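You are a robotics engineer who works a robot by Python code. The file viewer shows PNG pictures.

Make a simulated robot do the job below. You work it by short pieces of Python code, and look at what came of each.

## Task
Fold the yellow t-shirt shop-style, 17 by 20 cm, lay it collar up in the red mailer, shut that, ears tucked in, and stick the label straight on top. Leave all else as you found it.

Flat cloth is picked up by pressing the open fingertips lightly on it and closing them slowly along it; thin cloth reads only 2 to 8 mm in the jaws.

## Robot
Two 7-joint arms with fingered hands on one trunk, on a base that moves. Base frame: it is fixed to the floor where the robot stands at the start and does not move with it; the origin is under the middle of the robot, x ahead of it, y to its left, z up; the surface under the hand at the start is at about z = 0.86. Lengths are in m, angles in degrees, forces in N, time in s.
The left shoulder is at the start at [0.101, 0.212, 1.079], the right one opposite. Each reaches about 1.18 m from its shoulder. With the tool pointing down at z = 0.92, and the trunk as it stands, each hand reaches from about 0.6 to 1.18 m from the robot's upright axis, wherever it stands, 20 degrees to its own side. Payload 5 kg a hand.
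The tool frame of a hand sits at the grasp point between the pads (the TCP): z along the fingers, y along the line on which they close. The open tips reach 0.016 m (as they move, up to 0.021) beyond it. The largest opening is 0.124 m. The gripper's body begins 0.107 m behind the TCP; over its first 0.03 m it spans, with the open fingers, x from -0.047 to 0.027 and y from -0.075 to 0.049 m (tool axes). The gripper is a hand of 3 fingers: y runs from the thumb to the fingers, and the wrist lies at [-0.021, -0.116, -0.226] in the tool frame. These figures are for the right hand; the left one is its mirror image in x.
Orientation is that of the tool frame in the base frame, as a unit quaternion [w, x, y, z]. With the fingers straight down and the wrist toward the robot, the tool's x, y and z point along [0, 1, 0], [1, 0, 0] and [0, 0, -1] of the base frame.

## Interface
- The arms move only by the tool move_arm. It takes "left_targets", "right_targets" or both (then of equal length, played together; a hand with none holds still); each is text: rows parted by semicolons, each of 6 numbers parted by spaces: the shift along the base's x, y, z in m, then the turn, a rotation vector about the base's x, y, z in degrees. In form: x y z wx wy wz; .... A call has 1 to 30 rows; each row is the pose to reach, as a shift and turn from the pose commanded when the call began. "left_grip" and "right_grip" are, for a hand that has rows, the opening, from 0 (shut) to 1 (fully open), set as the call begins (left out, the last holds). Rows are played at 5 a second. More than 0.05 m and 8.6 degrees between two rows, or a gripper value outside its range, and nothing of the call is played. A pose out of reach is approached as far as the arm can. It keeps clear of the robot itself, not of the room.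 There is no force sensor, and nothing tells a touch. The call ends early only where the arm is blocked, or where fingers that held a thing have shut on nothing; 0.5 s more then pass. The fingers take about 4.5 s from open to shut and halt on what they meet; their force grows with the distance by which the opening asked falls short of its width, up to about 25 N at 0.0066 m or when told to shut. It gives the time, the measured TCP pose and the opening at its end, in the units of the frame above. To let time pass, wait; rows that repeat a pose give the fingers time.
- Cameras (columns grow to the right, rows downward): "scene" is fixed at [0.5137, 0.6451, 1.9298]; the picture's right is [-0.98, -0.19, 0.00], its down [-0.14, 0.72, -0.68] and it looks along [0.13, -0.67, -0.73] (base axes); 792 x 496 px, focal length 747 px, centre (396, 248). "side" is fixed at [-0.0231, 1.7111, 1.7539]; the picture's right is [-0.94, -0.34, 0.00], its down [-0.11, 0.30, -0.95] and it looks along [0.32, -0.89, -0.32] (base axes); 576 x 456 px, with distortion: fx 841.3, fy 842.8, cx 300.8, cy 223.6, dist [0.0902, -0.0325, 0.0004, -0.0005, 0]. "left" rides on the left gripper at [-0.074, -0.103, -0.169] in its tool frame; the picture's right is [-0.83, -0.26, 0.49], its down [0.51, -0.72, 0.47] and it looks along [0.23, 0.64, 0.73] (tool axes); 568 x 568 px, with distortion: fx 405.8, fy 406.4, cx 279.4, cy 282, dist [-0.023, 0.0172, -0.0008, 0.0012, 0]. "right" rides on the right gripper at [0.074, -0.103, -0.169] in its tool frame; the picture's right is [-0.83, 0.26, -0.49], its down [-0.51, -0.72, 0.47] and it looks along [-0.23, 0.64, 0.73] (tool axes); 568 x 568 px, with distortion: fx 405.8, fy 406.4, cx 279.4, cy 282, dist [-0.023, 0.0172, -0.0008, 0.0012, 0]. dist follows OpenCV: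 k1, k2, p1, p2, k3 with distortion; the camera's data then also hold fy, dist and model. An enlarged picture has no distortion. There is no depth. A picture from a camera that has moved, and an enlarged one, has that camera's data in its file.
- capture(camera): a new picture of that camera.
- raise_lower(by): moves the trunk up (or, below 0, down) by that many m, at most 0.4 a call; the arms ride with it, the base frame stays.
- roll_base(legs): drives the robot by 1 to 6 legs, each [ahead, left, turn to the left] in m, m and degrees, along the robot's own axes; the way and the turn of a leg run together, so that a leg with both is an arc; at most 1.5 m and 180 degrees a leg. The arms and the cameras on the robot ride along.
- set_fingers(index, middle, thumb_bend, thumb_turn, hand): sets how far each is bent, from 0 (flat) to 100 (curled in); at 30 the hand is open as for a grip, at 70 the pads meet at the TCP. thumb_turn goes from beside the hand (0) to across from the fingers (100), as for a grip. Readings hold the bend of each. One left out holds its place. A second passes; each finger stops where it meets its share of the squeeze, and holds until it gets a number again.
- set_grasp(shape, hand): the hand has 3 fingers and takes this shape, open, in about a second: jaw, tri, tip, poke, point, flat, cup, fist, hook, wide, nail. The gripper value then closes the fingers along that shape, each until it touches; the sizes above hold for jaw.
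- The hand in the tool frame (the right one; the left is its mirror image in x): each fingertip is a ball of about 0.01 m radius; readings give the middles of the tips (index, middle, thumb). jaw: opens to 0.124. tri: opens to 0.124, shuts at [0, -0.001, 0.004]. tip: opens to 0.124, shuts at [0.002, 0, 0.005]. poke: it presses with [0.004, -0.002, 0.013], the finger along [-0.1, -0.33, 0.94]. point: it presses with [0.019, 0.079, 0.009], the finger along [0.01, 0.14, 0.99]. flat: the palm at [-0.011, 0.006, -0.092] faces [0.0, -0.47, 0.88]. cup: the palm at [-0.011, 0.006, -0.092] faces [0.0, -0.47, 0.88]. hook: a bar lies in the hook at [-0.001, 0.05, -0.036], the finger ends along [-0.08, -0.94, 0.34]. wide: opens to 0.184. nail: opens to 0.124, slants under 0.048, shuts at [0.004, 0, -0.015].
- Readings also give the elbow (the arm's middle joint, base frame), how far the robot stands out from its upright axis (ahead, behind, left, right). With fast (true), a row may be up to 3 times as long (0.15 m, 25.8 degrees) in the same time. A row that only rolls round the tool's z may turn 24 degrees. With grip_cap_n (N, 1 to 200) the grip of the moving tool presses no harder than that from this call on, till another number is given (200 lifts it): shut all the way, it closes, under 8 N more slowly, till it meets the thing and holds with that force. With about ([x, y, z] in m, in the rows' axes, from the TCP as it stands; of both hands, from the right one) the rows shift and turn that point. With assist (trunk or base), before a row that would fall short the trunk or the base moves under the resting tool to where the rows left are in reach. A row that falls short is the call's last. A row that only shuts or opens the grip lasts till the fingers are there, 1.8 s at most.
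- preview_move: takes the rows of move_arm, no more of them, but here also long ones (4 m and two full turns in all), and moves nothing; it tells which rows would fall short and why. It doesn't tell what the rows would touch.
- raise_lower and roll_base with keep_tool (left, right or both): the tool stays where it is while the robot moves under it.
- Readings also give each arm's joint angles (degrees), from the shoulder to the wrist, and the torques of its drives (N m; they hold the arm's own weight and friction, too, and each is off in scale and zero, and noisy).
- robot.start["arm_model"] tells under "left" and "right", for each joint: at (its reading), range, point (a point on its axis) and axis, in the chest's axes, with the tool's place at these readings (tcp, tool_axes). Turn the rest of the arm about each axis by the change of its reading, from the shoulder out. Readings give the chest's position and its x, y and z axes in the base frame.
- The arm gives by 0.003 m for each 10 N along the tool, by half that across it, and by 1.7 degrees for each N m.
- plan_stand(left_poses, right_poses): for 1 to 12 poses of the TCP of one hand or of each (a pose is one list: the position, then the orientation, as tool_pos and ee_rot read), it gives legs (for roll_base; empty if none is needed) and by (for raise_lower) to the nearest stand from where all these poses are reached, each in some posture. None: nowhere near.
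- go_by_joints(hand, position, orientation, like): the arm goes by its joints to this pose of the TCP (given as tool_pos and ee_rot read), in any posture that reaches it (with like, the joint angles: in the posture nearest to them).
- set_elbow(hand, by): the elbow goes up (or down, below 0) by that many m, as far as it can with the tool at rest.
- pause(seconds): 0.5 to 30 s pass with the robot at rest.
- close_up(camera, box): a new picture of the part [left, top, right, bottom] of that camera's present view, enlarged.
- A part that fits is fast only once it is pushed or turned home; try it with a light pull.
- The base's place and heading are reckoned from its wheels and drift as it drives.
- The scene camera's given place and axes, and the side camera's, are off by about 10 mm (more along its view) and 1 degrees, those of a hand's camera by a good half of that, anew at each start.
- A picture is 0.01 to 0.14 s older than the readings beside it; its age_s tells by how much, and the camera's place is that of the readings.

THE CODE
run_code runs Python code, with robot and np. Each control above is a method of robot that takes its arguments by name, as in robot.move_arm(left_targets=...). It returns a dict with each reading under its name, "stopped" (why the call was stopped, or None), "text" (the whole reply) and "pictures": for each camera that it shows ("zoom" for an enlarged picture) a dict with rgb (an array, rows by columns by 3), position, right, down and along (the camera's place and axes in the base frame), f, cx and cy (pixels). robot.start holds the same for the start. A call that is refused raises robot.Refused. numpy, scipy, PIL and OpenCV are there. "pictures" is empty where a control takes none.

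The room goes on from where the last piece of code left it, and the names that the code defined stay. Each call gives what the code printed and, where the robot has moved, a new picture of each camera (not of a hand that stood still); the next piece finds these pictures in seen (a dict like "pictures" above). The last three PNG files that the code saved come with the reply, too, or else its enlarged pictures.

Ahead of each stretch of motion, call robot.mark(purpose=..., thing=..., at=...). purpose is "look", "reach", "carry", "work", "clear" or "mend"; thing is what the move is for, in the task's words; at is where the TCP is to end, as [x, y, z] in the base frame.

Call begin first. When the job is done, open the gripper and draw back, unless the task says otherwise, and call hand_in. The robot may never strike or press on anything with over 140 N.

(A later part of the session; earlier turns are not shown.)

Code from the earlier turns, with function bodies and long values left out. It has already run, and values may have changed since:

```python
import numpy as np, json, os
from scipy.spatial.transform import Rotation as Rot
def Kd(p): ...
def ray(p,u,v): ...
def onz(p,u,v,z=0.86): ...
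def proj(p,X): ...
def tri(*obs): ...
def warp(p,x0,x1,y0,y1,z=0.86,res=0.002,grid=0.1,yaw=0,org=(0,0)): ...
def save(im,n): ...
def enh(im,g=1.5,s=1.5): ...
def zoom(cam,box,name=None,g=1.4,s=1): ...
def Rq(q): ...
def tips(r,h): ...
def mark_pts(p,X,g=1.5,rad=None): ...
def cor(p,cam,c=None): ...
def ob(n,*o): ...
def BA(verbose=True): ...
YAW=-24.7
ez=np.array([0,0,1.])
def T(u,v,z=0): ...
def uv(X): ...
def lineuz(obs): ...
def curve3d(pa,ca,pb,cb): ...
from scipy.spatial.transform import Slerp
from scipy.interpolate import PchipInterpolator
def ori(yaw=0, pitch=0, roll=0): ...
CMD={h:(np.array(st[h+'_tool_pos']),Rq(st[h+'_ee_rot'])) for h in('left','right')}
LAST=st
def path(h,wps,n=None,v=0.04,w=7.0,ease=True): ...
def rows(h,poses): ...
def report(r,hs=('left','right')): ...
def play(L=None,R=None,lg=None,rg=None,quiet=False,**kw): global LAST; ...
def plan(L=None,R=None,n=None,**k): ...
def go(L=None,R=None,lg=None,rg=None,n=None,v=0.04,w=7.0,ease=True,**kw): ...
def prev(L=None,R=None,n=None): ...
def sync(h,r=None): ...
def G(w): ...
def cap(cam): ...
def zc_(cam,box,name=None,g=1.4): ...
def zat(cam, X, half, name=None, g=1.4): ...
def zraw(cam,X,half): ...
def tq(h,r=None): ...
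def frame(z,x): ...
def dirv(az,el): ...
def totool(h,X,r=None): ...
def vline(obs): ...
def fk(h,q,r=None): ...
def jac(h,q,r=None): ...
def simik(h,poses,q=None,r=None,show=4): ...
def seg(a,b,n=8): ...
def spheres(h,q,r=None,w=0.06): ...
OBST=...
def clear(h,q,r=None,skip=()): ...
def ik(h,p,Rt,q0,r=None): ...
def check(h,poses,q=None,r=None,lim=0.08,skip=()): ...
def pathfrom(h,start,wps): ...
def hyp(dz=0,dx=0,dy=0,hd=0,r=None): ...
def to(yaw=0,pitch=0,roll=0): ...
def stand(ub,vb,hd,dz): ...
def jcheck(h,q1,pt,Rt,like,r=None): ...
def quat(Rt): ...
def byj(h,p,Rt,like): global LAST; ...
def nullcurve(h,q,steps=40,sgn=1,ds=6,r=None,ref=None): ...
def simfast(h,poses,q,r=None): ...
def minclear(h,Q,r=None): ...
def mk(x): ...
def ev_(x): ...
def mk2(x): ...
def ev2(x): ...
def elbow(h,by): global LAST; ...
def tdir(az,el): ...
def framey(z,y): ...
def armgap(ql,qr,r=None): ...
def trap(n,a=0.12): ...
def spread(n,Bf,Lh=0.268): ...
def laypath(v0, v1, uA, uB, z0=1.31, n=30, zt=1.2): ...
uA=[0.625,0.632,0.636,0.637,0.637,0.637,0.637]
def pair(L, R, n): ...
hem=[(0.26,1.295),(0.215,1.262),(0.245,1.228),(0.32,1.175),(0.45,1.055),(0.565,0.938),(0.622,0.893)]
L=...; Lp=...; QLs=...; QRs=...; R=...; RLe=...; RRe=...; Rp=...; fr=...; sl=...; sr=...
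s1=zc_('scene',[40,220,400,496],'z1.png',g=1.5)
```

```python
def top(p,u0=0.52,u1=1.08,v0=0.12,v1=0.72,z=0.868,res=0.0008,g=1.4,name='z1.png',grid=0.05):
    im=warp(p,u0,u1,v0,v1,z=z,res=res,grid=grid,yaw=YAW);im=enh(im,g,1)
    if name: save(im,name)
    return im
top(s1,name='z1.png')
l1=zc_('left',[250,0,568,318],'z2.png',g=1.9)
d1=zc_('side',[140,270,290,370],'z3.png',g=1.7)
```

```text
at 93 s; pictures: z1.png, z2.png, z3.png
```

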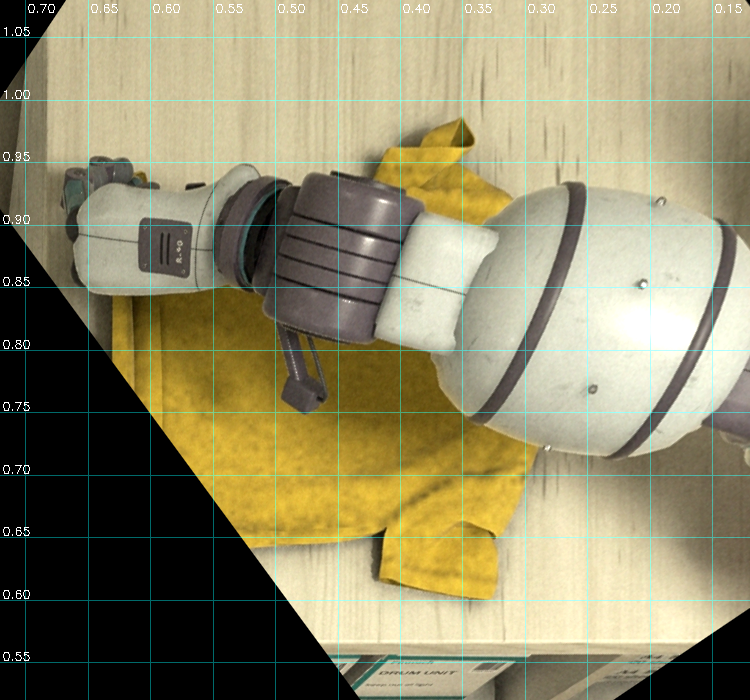

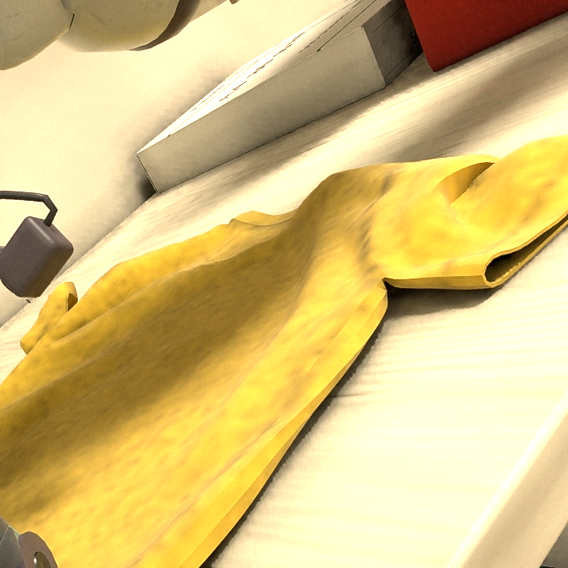

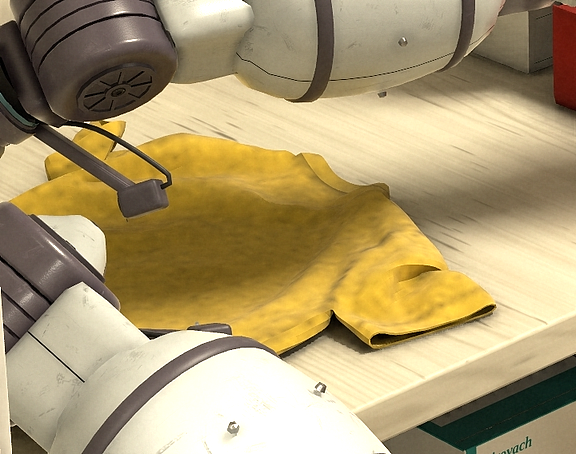

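```python
pl_,Rl_=CMD['left'];pr_,Rr_=CMD['right']
r=go(L=[(pl_+T(0,0.012,-0.008),Rl_)],R=[(pr_+T(0.002,0.012,-0.006),Rr_)],n=3)
robot.mark(purpose='clear',thing='far hem corner of the yellow t-shirt',at=list(pr_+T(-0.02,0.03,0.07)))
pr_=CMD['right'][0]
r=play(R=[(pr_,Rr_)]*2+[(pr_+T(0,0.003,0.002),Rr_),(pr_+T(0,0.008,0.006),Rr_),(pr_+T(-0.002,0.014,0.016),Rr_),(pr_+T(-0.008,0.018,0.035),Rr_),(pr_+T(-0.016,0.018,0.055),Rr_)],rg=G(0.04))
a=zc_('right',[100,200,468,568],'z1.png',g=2.0)
```

```text
left t=96.1 [0.844  0.3104 0.8853] err mm [0.4 0.6 0.3] deg [-0.1 -0.   0.2] w 0.0 elbow uv [0.07 0.68 0.91] q [86.9, 54.3, -34.3, 86.7, 107.7, -62.0, -46.0]
right t=96.1 [1.0886 0.1973 0.8871] err mm [-0.3  0.3  0.1] deg [-0.2 -0.1  0.2] w 0.0 elbow uv [0.58 0.11 1.06] q [124.7, -4.0, -89.9, 43.4, 53.2, -40.3, -22.5]
right t=99.0 [1.0823 0.2201 0.9419] err mm [ 0.4  0.1 -0.1] deg [-0.2 -0.2  0.1] w 0.0389 elbow uv [0.57 0.13 1.09] q [128.4, -6.3, -89.1, 41.8, 56.6, -43.1, -24.1]
at 99 s; pictures: scene, right, left, side, z1.png
```

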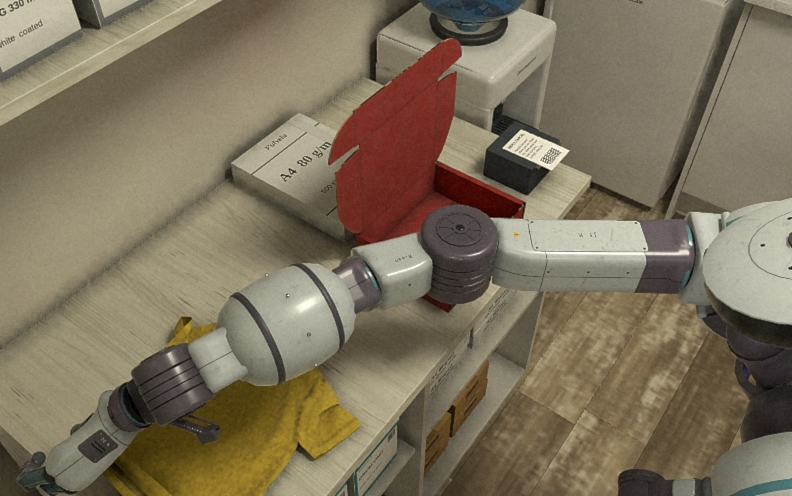

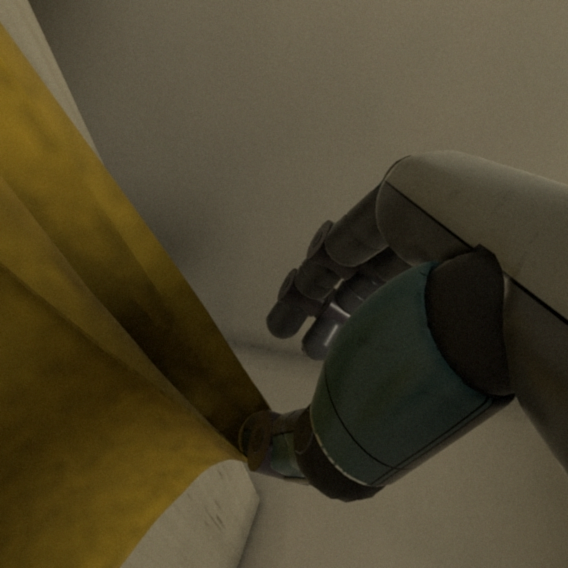

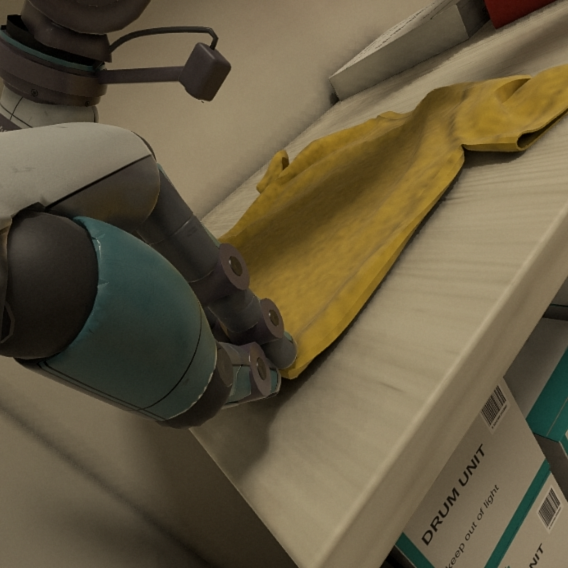

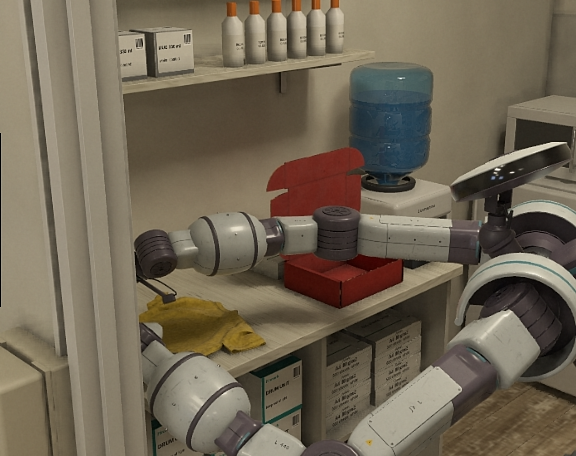

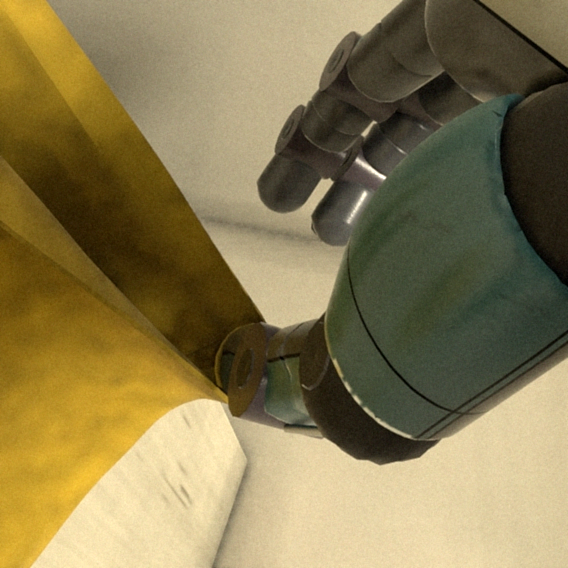

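```python
robot.mark(purpose='mend',thing='unhook the hem from the thumb',at=list(T(0.84,0.63,0.97)))
R=[(T(0.893,0.642,0.912),framey(tdir(8,-52),tdir(90,0))),(T(0.862,0.640,0.935),framey(tdir(12,-60),tdir(85,0))),(T(0.835,0.63,0.975),framey(tdir(15,-62),tdir(80,0)))]
Rp=plan(R=R,n=11)[1];check('right',Rp);QRs=simfast('right',Rp,LAST['right_joint angles']);print(min(armgap(LAST['left_joint angles'],b_) for b_ in QRs))
pv=robot.preview_move(right_targets=rows('right',Rp))['text'].split('\n')[0];print(pv)
if pv.startswith('every'): r=play(R=Rp)
```

```text
right q [128.   2. -80.  54.  66. -49.  -9.] err 0.000 margin 17 (J2) {'box': (0.063, 'elbow')}
(0.056, 'finger', 'cam')
every row is in reach
right t=101.7 [1.0224 0.2226 0.9753] err mm [ 0.5 -0.8  0.3] deg [ 0.1 -0.3 -0.1] w 0.0389 elbow uv [0.61 0.07 1.1 ] q [128.8, 1.9, -81.7, 54.1, 67.2, -47.7, -8.4]
at 102 s; pictures: scene, right, side
```

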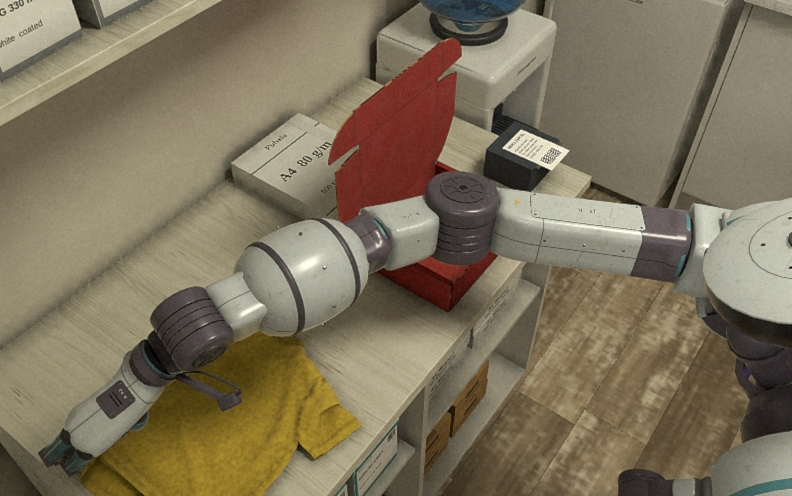

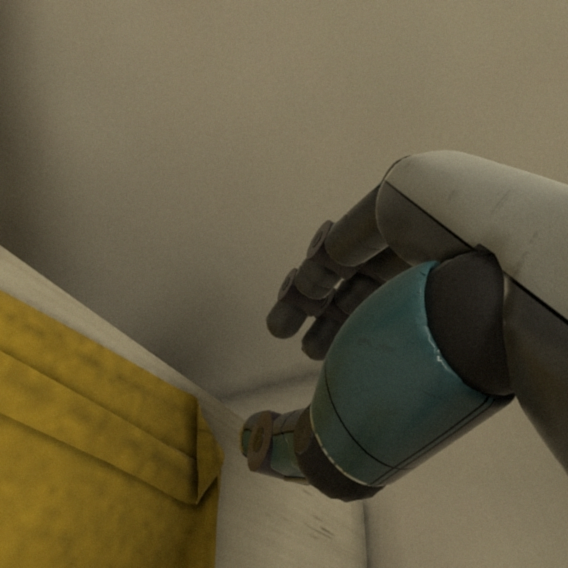

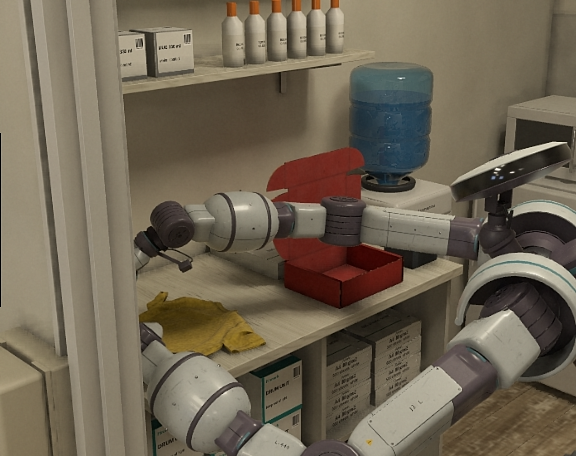

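```python
a=zc_('right',[0,270,298,568],'z2.png',g=2.0)
robot.mark(purpose='reach',thing='near sleeve of the yellow t-shirt',at=list(T(0.625,0.372,0.876)))
R=[(T(0.74,0.47,1.0),to(38,18,-8)),(T(0.63,0.375,0.95),to(8,5))]
Rp=plan(R=R)[1];check('right',Rp);QRs=simfast('right',Rp,LAST['right_joint angles']);print(min(armgap(LAST['left_joint angles'],b_) for b_ in QRs))
pv=robot.preview_move(right_targets=rows('right',Rp))['text'].split('\n')[0];print(pv)
if pv.startswith('every') and minclear('right',QRs)>0.02:
    r=play(R=Rp,rg=G(0.04))
    s1=zc_('scene',[40,220,400,496],'z3.png',g=1.5);top(s1,name='z1.png')
```

```text
right q [ 125.   19.  -78.  110.   50. -110.   95.] err 0.000 margin 4 (J6) {'lid': (0.072, 'fore'), 'box': (0.059, 'elbow'), 'lid2': (0.077, 'elbow')}
(0.102, 'hand', 'cam')
every row is in reach
right t=105.1 [0.7296 0.077  0.9499] err mm [ 0.5 -0.4 -0.1] deg [-0.   0.  -0.1] w 0.0389 elbow uv [ 0.65 -0.08  1.11] q [129.5, 20.1, -82.6, 110.0, 53.7, -106.6, 98.2]
at 105 s; pictures: scene, right, side, z2.png, z3.png, z1.png
```

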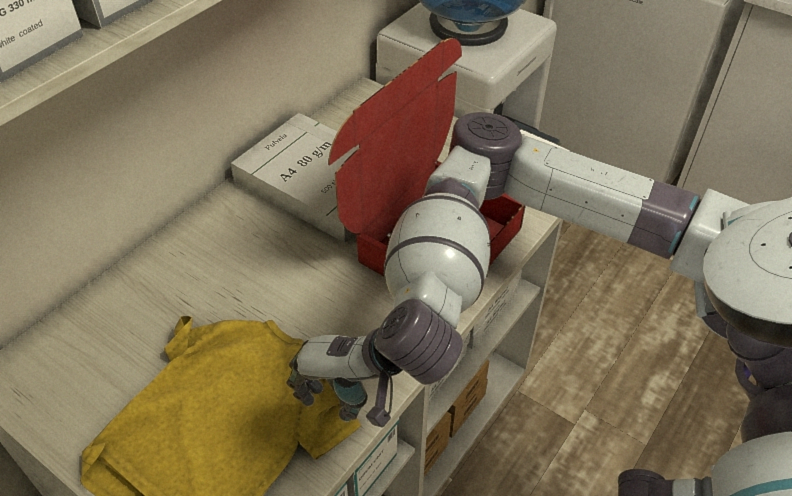

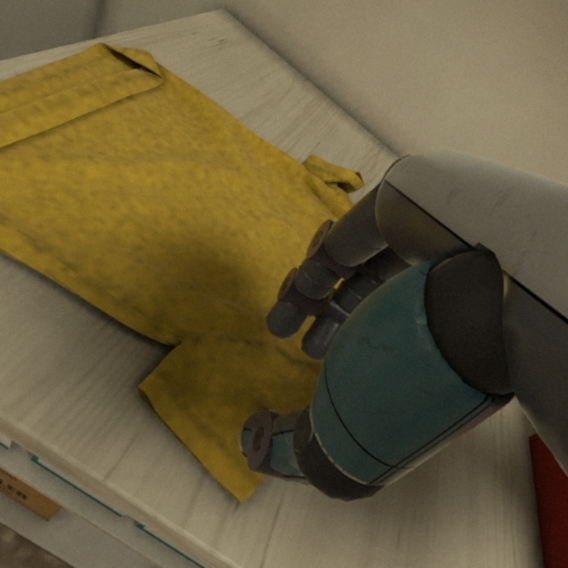

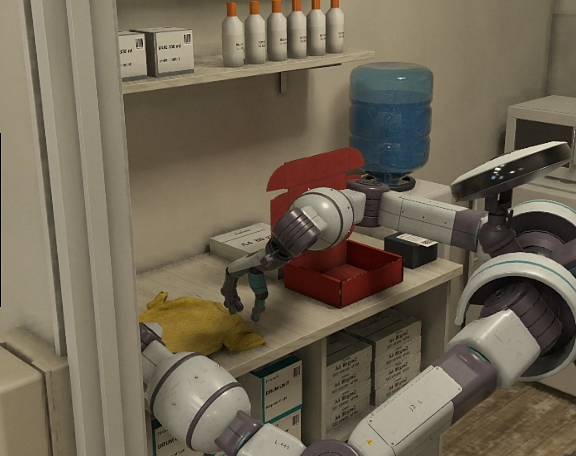

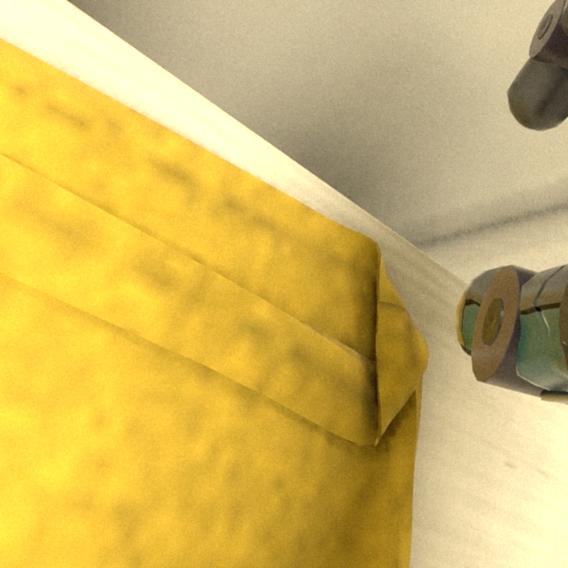

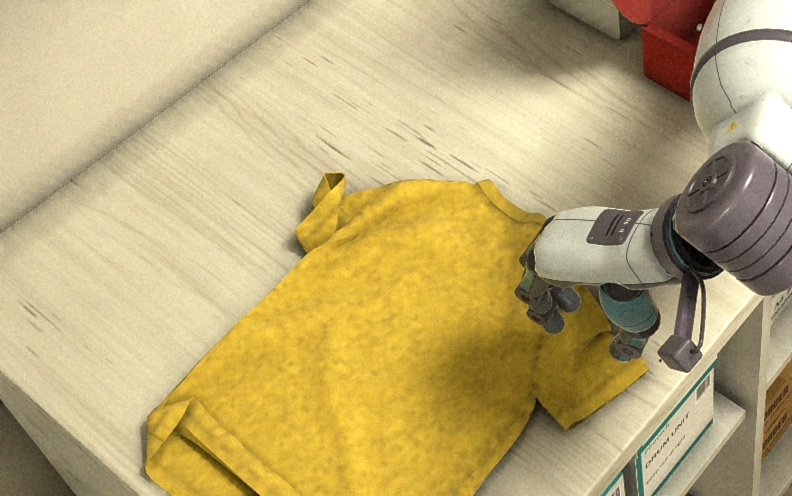

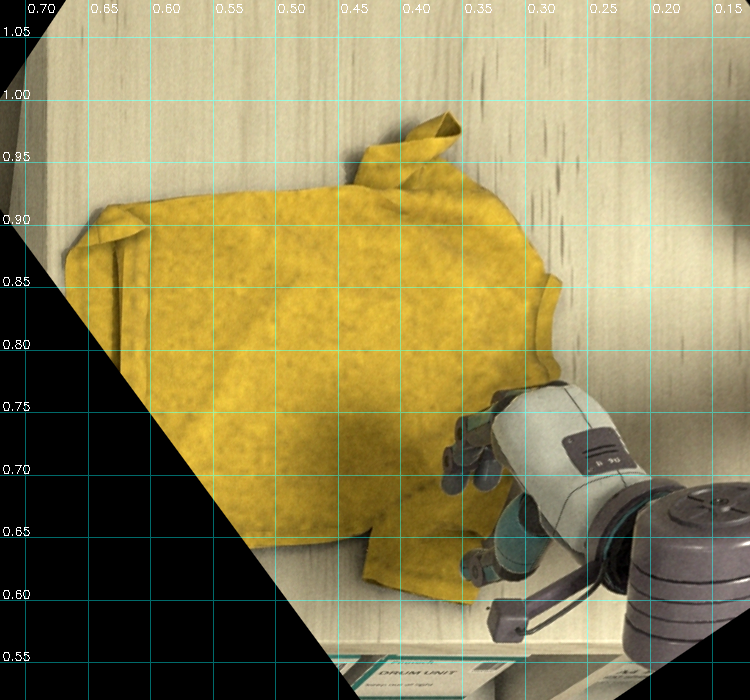

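```python
r0=cap('right');l0=cap('left')
top(r0,name='z1.png',g=1.8)
d1=zc_('side',[135,275,285,375],'z2.png',g=1.7)
r1=zc_('right',[280,120,390,230],'z3.png',g=1.9)
print('sleeve corners',[ (uv(X),e) for X,e in[tri((r0,138,386),(s1,566,429)),tri((r0,242,502),(s1,648,370)),tri((r0,175,347),(s1,536,398))]])
print('hem B',[ (uv(X),e) for X,e in[tri((r0,100,43),(s1,146,470)),tri((r0,163,79),(s1,190,401))]])
```

```text
sleeve corners [(array([0.6204, 0.4285, 0.866 ]), [0.0018, 0.0018]), (array([0.635 , 0.3016, 0.7689]), [0.0012, 0.0012]), (array([0.6561, 0.4242, 0.871 ]), [0.0003, 0.0003])]
hem B [(array([0.8776, 0.6636, 0.8722]), [0.0041, 0.0041]), (array([0.897 , 0.6011, 0.8743]), [0.0038, 0.0038])]
at 105 s; pictures: z1.png, z2.png, z3.png
```

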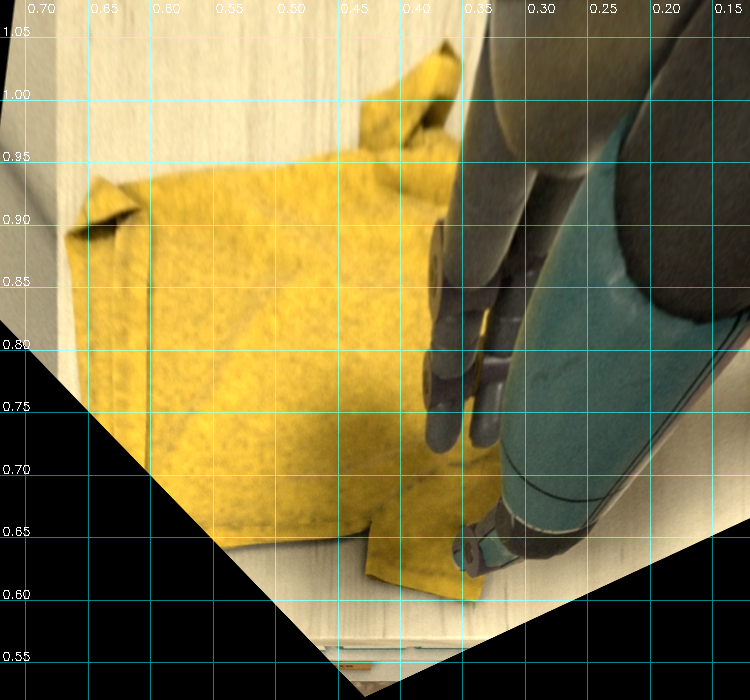

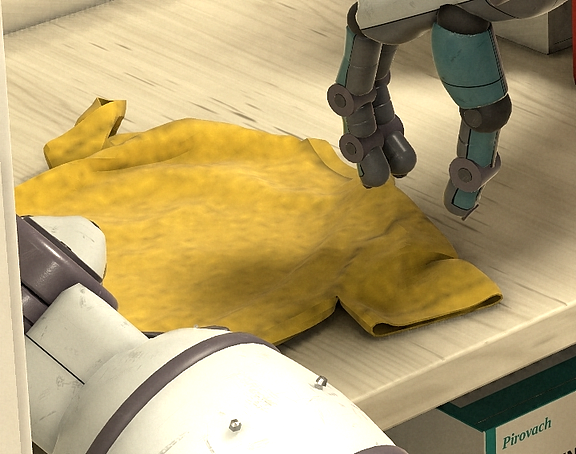

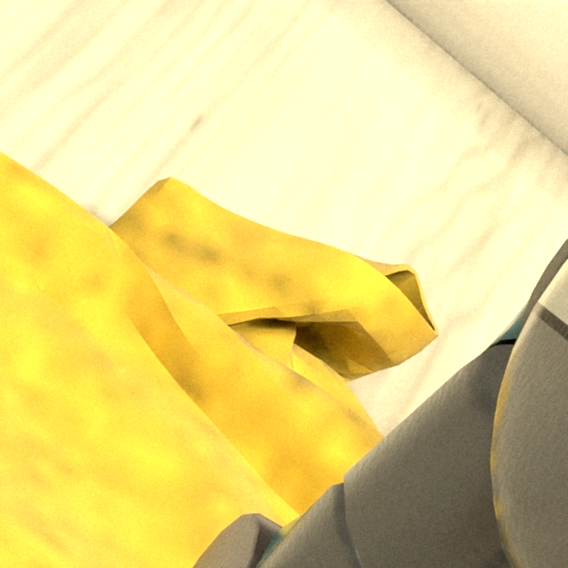

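```python
Rg=to(10,1.5)
R=[(T(0.631,0.374,0.895),Rg),(T(0.631,0.374,0.8755),Rg)]
Rp=plan(R=R,n=8)[1];check('right',Rp)
r=play(R=Rp,rg=G(0.03));print(r['right_fingertips'],tq('right'))
zat('side',T(0.63,0.374,0.88),0.07,'z1.png');zat('right',T(0.63,0.374,0.87),0.06,'z2.png',g=1.9);
```

```text
right q [ 124.   21.  -85.  110.   51. -102.   98.] err 0.000 margin 8 (J6) {'lid': (0.075, 'elbow'), 'box': (0.048, 'elbow'), 'table': (0.067, 'finger'), 'lid2': (0.075, 'elbow')}
right t=107.0 [0.7291 0.0759 0.8801] err mm [-0.5 -0.2  4.6] deg [-0.1 -0.1 -0. ] w 0.0307 elbow uv [ 0.66 -0.09  1.09] q [127.6, 21.5, -88.4, 109.9, 53.7, -99.5, 99.4]
[[0.0087, 0.0246, 0.0051], [-0.0159, 0.0243, 0.0048], [0.0002, -0.0251, 0.0033]] [35.61 -0.69 14.47 -1.39 -0.51  0.12 -0.03]
at 107 s; pictures: scene, right, side, z1.png, z2.png
```

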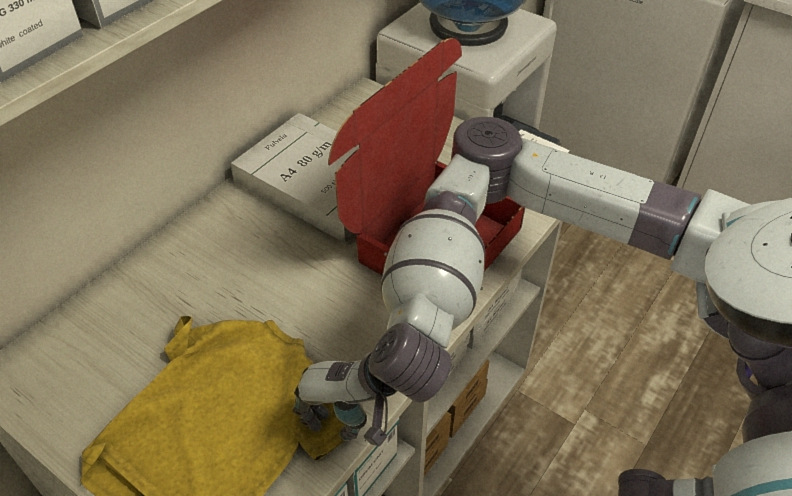

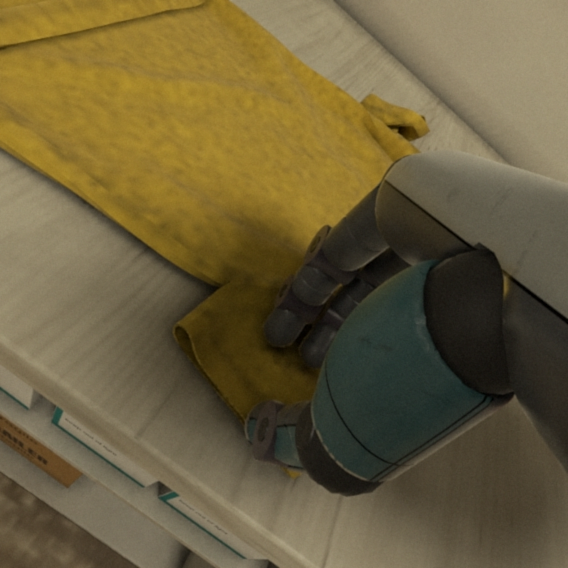

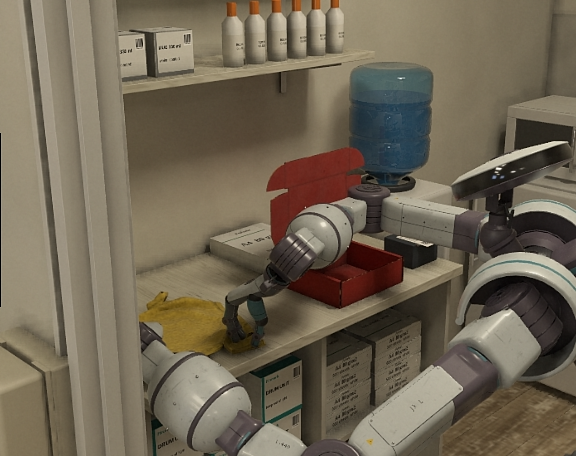

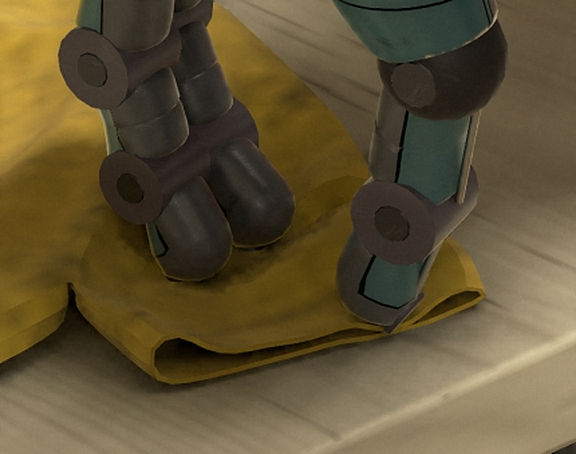

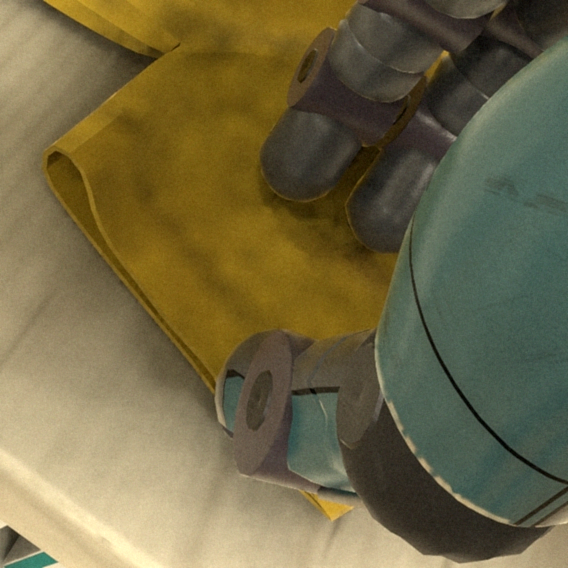

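```python
p=CMD['right'][0]
r=play(R=[(p+[0,0,z],Rg) for z in(0.003,0.003,0.0028,0.0025,0.0022,0.002,0.002)],rg=0);print(r['right_fingertips'])
zat('side',T(0.63,0.374,0.88),0.07,'z1.png');zat('right',T(0.63,0.374,0.87),0.06,'z2.png',g=1.9);
```

```text
right t=108.9 [0.7293 0.0761 0.8805] err mm [-0.3 -0.   3. ] deg [-0.1 -0.1 -0. ] w 0.0 elbow uv [ 0.66 -0.09  1.09] q [127.6, 21.5, -88.3, 109.9, 53.6, -99.6, 99.4]
[[0.0095, 0.0041, 0.0049], [-0.0154, 0.0018, 0.0046], [-0.0001, -0.0115, 0.0039]]
at 109 s; pictures: scene, right, side, z1.png, z2.png
```

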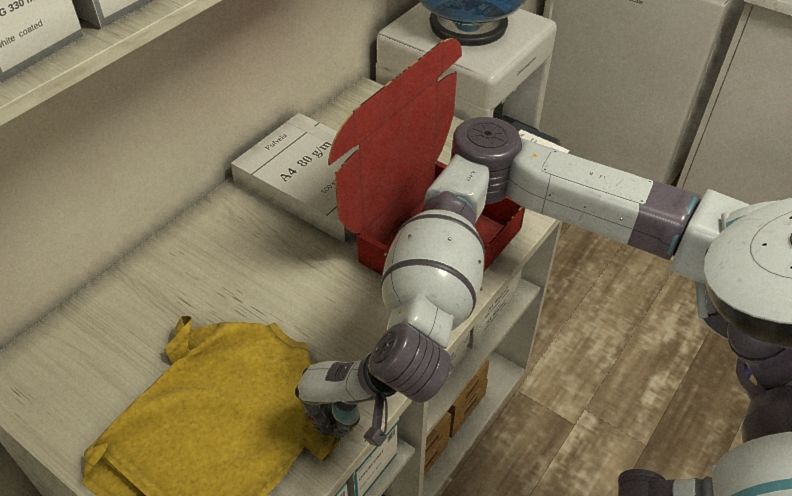

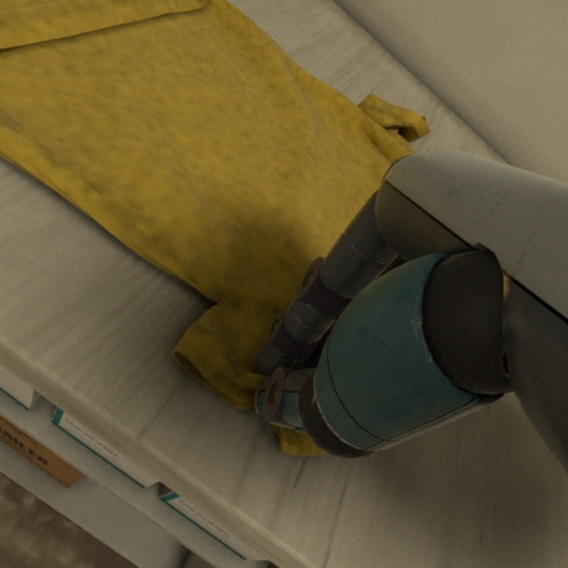

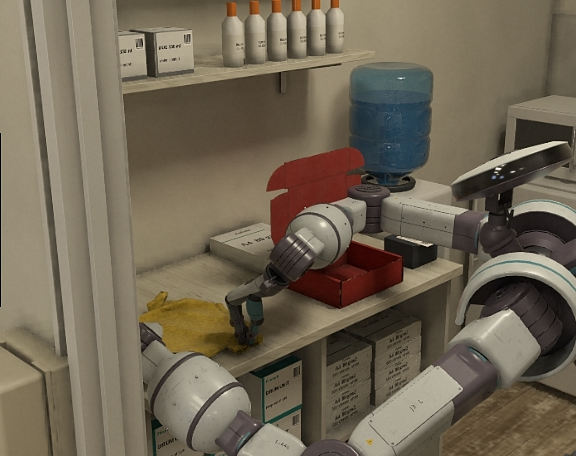

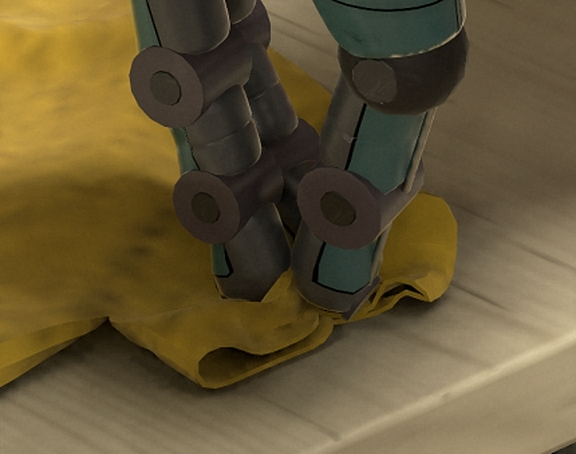

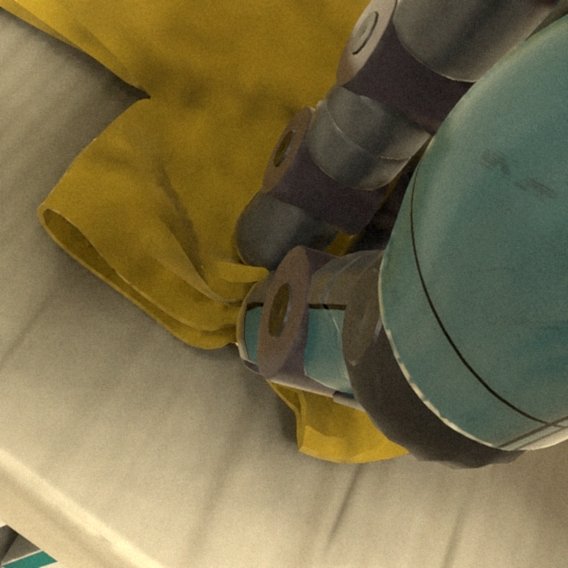

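```python
s1=zc_('scene',[40,220,400,496],None);top(s1,name='z1.png',z=0.87)
s2=zc_('scene',[220,300,348,380],'z2.png');d2=zc_('side',[185,285,245,335],'z3.png',g=1.7)
l0=cap('left');r0=cap('right')
```

```text
at 109 s; pictures: z1.png, z2.png, z3.png
```

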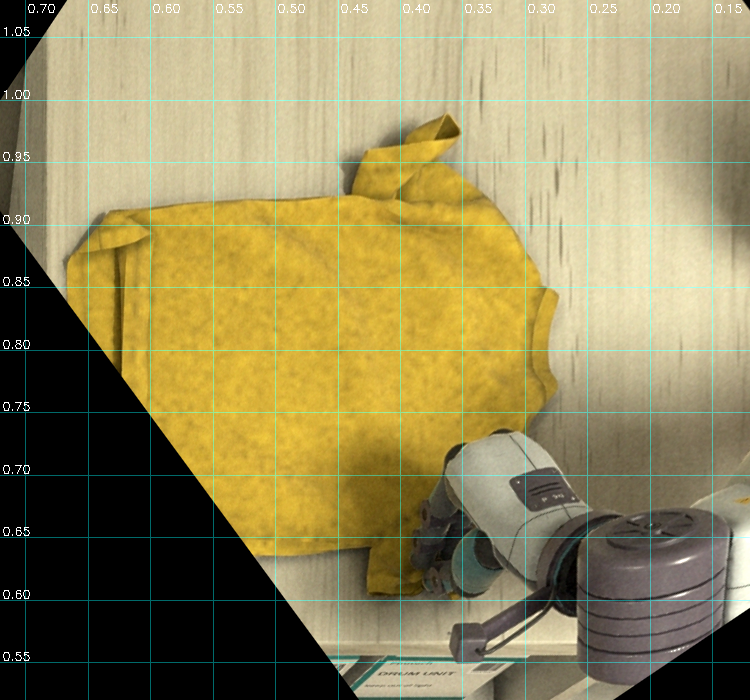

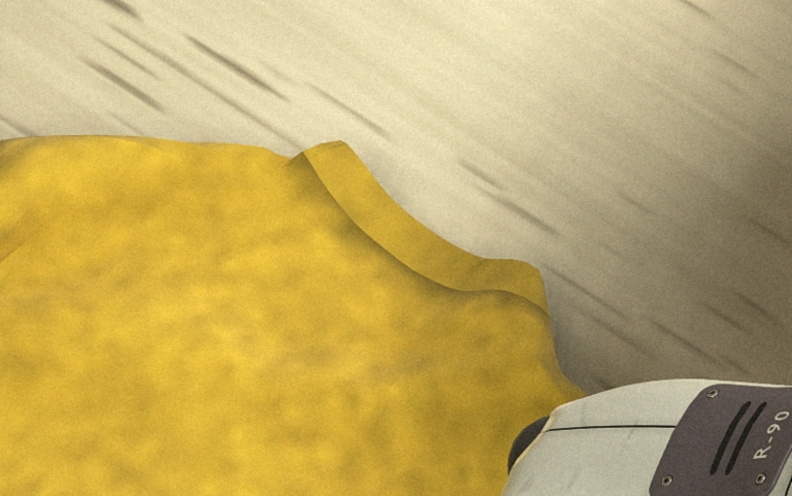

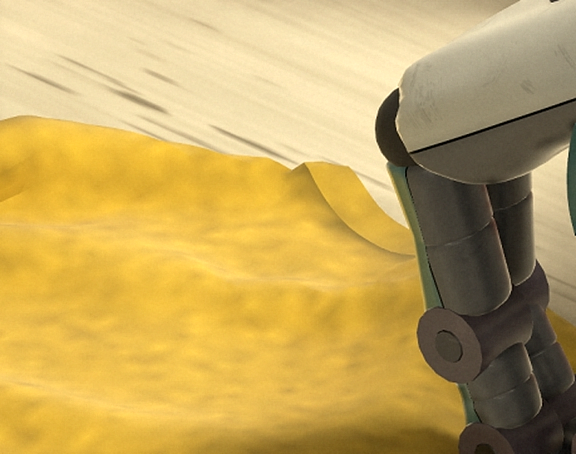

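```python
def arc(h,end,apex,Rend,n=16):
    p0=uv(CMD[h][0]);e=np.array(end);sl=Slerp([0,1],Rot.concatenate([CMD[h][1],Rend]));out=[]
    for s in trap(n,0.15):
        a=np.pi*s;f=(1-np.cos(a))/2;p=p0+(e-p0)*f;p[2]+=apex*np.sin(a)
        out.append((T(*p),sl(s)))
    return out
Lp=arc('left',(0.729,0.640,0.893),0.03,to(-25,12));Rp=arc('right',(0.768,0.384,0.898),0.048,to(6,0))
check('left',Lp);check('right',Rp)
QLs=simfast('left',Lp,LAST['left_joint angles']);QRs=simfast('right',Rp,LAST['right_joint angles']);print(min(armgap(a_,b_) for a_,b_ in zip(QLs,QRs)))
robot.mark(purpose='work',thing='fold the near side of the yellow t-shirt',at=list(Rp[-1][0]))
r=play(Lp,Rp)
s1=zc_('scene',[40,220,400,496],'z2.png');top(s1,name='z1.png',z=0.87)
```

```text
left q [102.  45. -46.  76.  89. -67. -30.] err 0.000 margin 48 (J6) {'table': (0.075, 'thumb')}
right q [128.  22. -87.  92.  55. -92.  87.] err 0.000 margin 14 (J6) {'lid': (0.067, 'fore'), 'box': (0.071, 'elbow'), 'table': (0.071, 'finger'), 'lid2': (0.068, 'fore')}
(0.144, 'cam', 'cam')
left t=112.8 [0.9294 0.2767 0.8927] err mm [-0.3 -0.1 -0.3] deg [ 0.1 -0.2  0.2] w 0.0 elbow uv [0.18 0.66 0.95] q [102.0, 44.7, -46.0, 76.5, 89.0, -66.5, -29.7]
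right t=112.8 [0.858  0.0282 0.8989] err mm [-0.2  0.3  0.9] deg [ 0.1 -0.1 -0.1] w 0.0 elbow uv [ 0.66 -0.09  1.1 ] q [128.5, 21.9, -87.1, 92.0, 54.9, -92.1, 87.1]
at 113 s; pictures: scene, right, left, side, z2.png, z1.png
```

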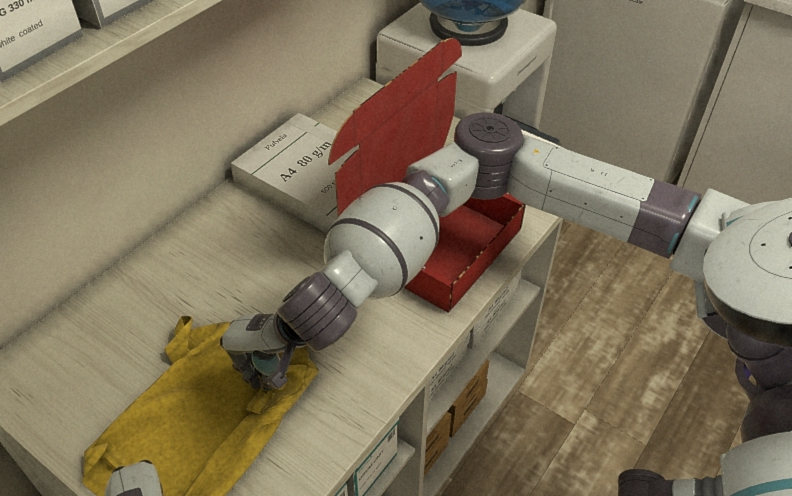

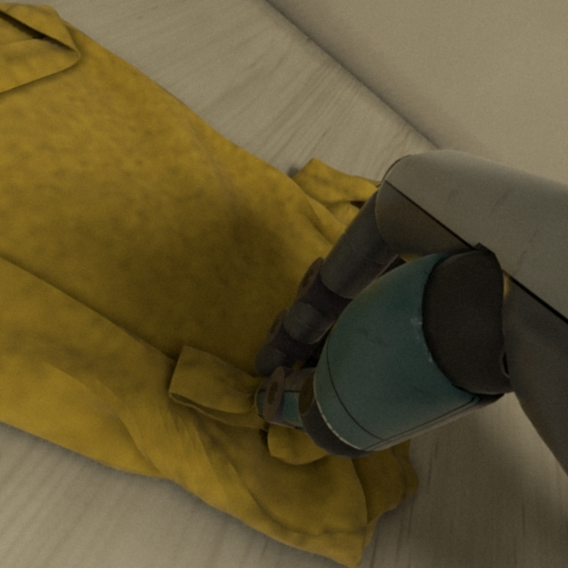

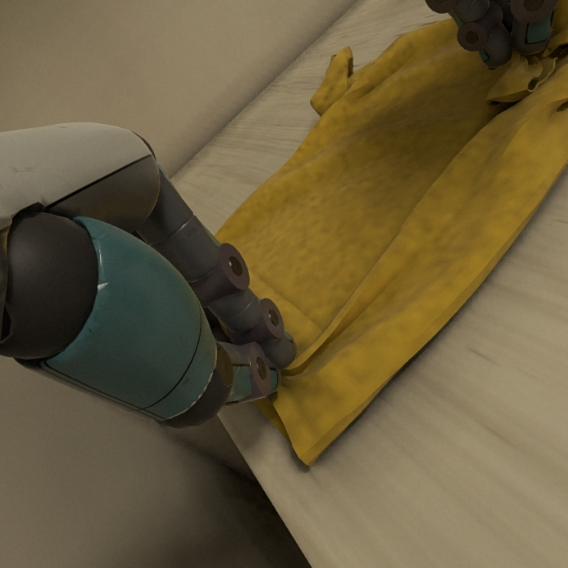

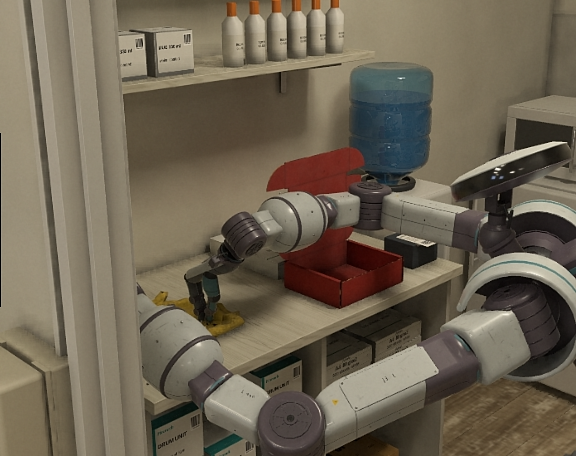

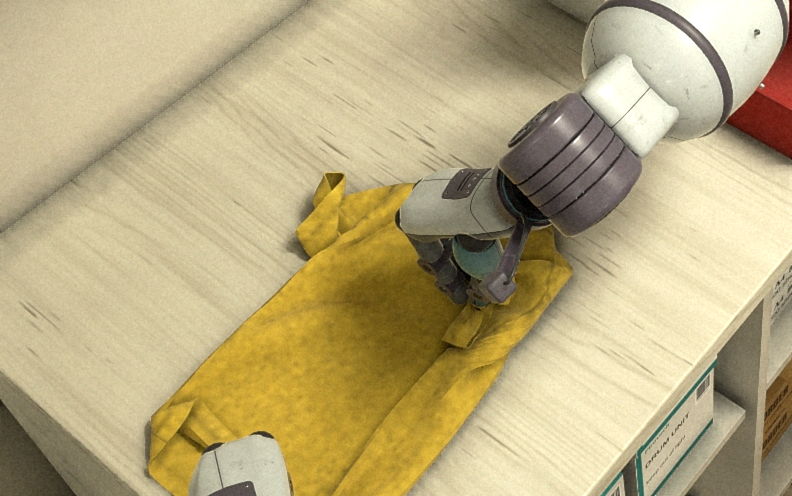

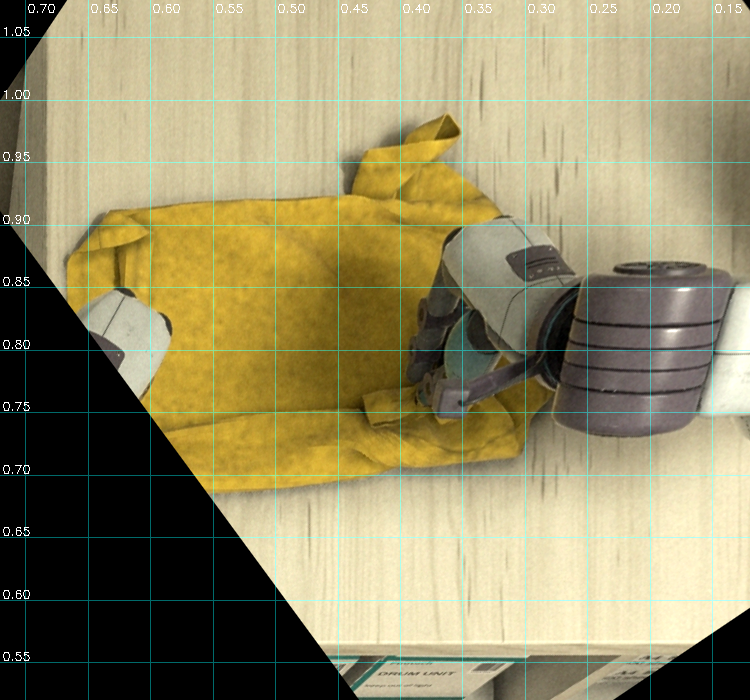

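```python
l0=cap('left');r0=cap('right')
top(l0,name='z1.png',g=1.7,z=0.868)
for px in[(308,465),(400,372),(500,262),(567,180)]: print(uv(onz(l0,*px,0.867)))
for px in[(0,422),(180,485),(355,566)]: print(uv(onz(r0,*px,0.867)))
zc_('left',[200,290,400,490],'z2.png',g=1.9);
```

```text
[0.6913 0.6533 0.867 ]
[0.6869 0.5951 0.867 ]
[0.6847 0.5247 0.867 ]
[0.686  0.4693 0.867 ]
[0.6936 0.4749 0.867 ]
[0.7081 0.3977 0.867 ]
[0.718  0.2976 0.867 ]
at 113 s; pictures: z1.png, z2.png
```

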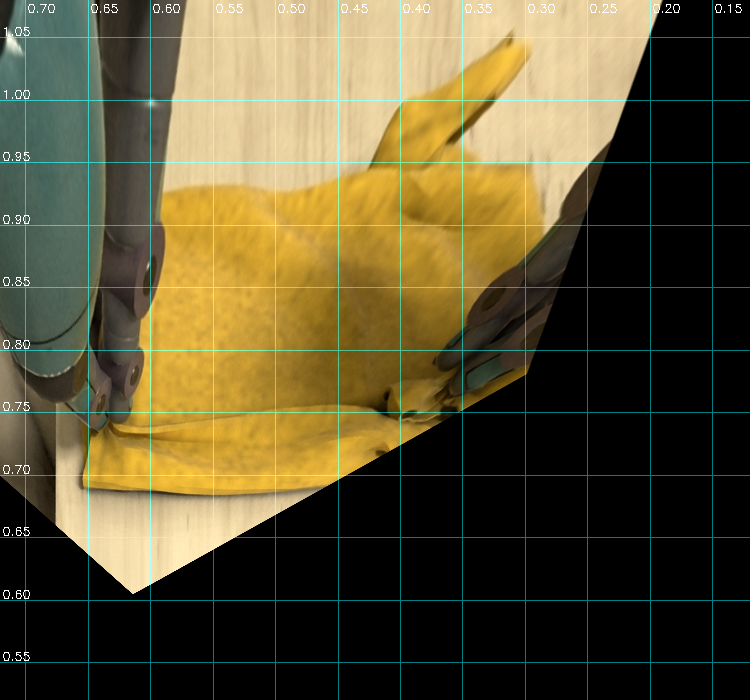

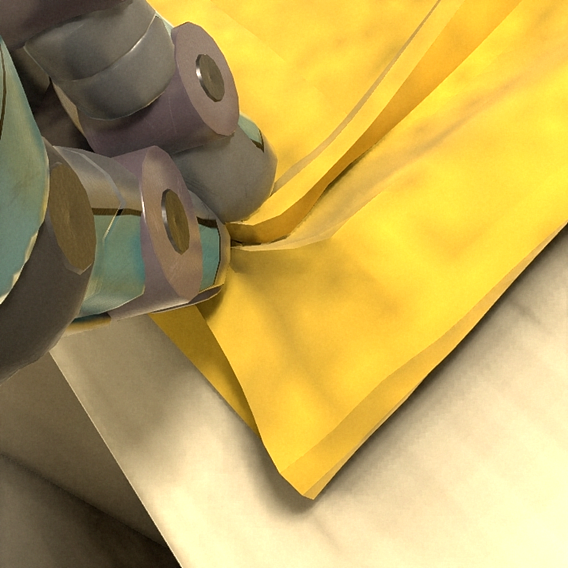

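```python
pl_,Rl_=CMD['left'];pr_,Rr_=CMD['right']
r=play([(pl_+T(0.002,0,-0.004),Rl_),(pl_+T(0.003,0,-0.006),Rl_)],[(pr_+T(0.001,0,-0.003),Rr_),(pr_+T(0.002,0,-0.005),Rr_)],quiet=True)
robot.mark(purpose='clear',thing='near fold of the yellow t-shirt',at=list(T(0.82,0.385,0.96)))
pl_=CMD['left'][0];pr_=CMD['right'][0]
seq=[(0.002,0),(0.005,0),(0.008,0.001),(0.011,0.003),(0.014,0.009),(0.018,0.02),(0.026,0.038),(0.04,0.056),(0.052,0.066)]
Lp=[(pl_+T(a_,0,b_),Rl_) for a_,b_ in seq];Rp=[(pr_+T(a_,0,b_),Rr_) for a_,b_ in seq]
r=play(Lp,Rp,lg=G(0.03),rg=G(0.03))
s1=zc_('scene',[40,220,400,496],'z2.png');top(s1,name='z1.png',z=0.87)
```

```text
left t=115.8 [0.9796 0.2541 0.9532] err mm [-0.1  0.3  0.2] deg [0.  0.  0.1] w 0.032 elbow uv [0.24 0.64 0.99] q [110.2, 37.2, -46.4, 65.1, 87.6, -71.0, -31.6]
right t=115.8 [0.907  0.0052 0.9596] err mm [-0.3 -0.2  0.6] deg [-0.2  0.   0.1] w 0.029 elbow uv [ 0.65 -0.08  1.12] q [131.7, 21.0, -84.8, 83.2, 57.5, -90.9, 78.4]
at 116 s; pictures: scene, right, left, side, z2.png, z1.png
```

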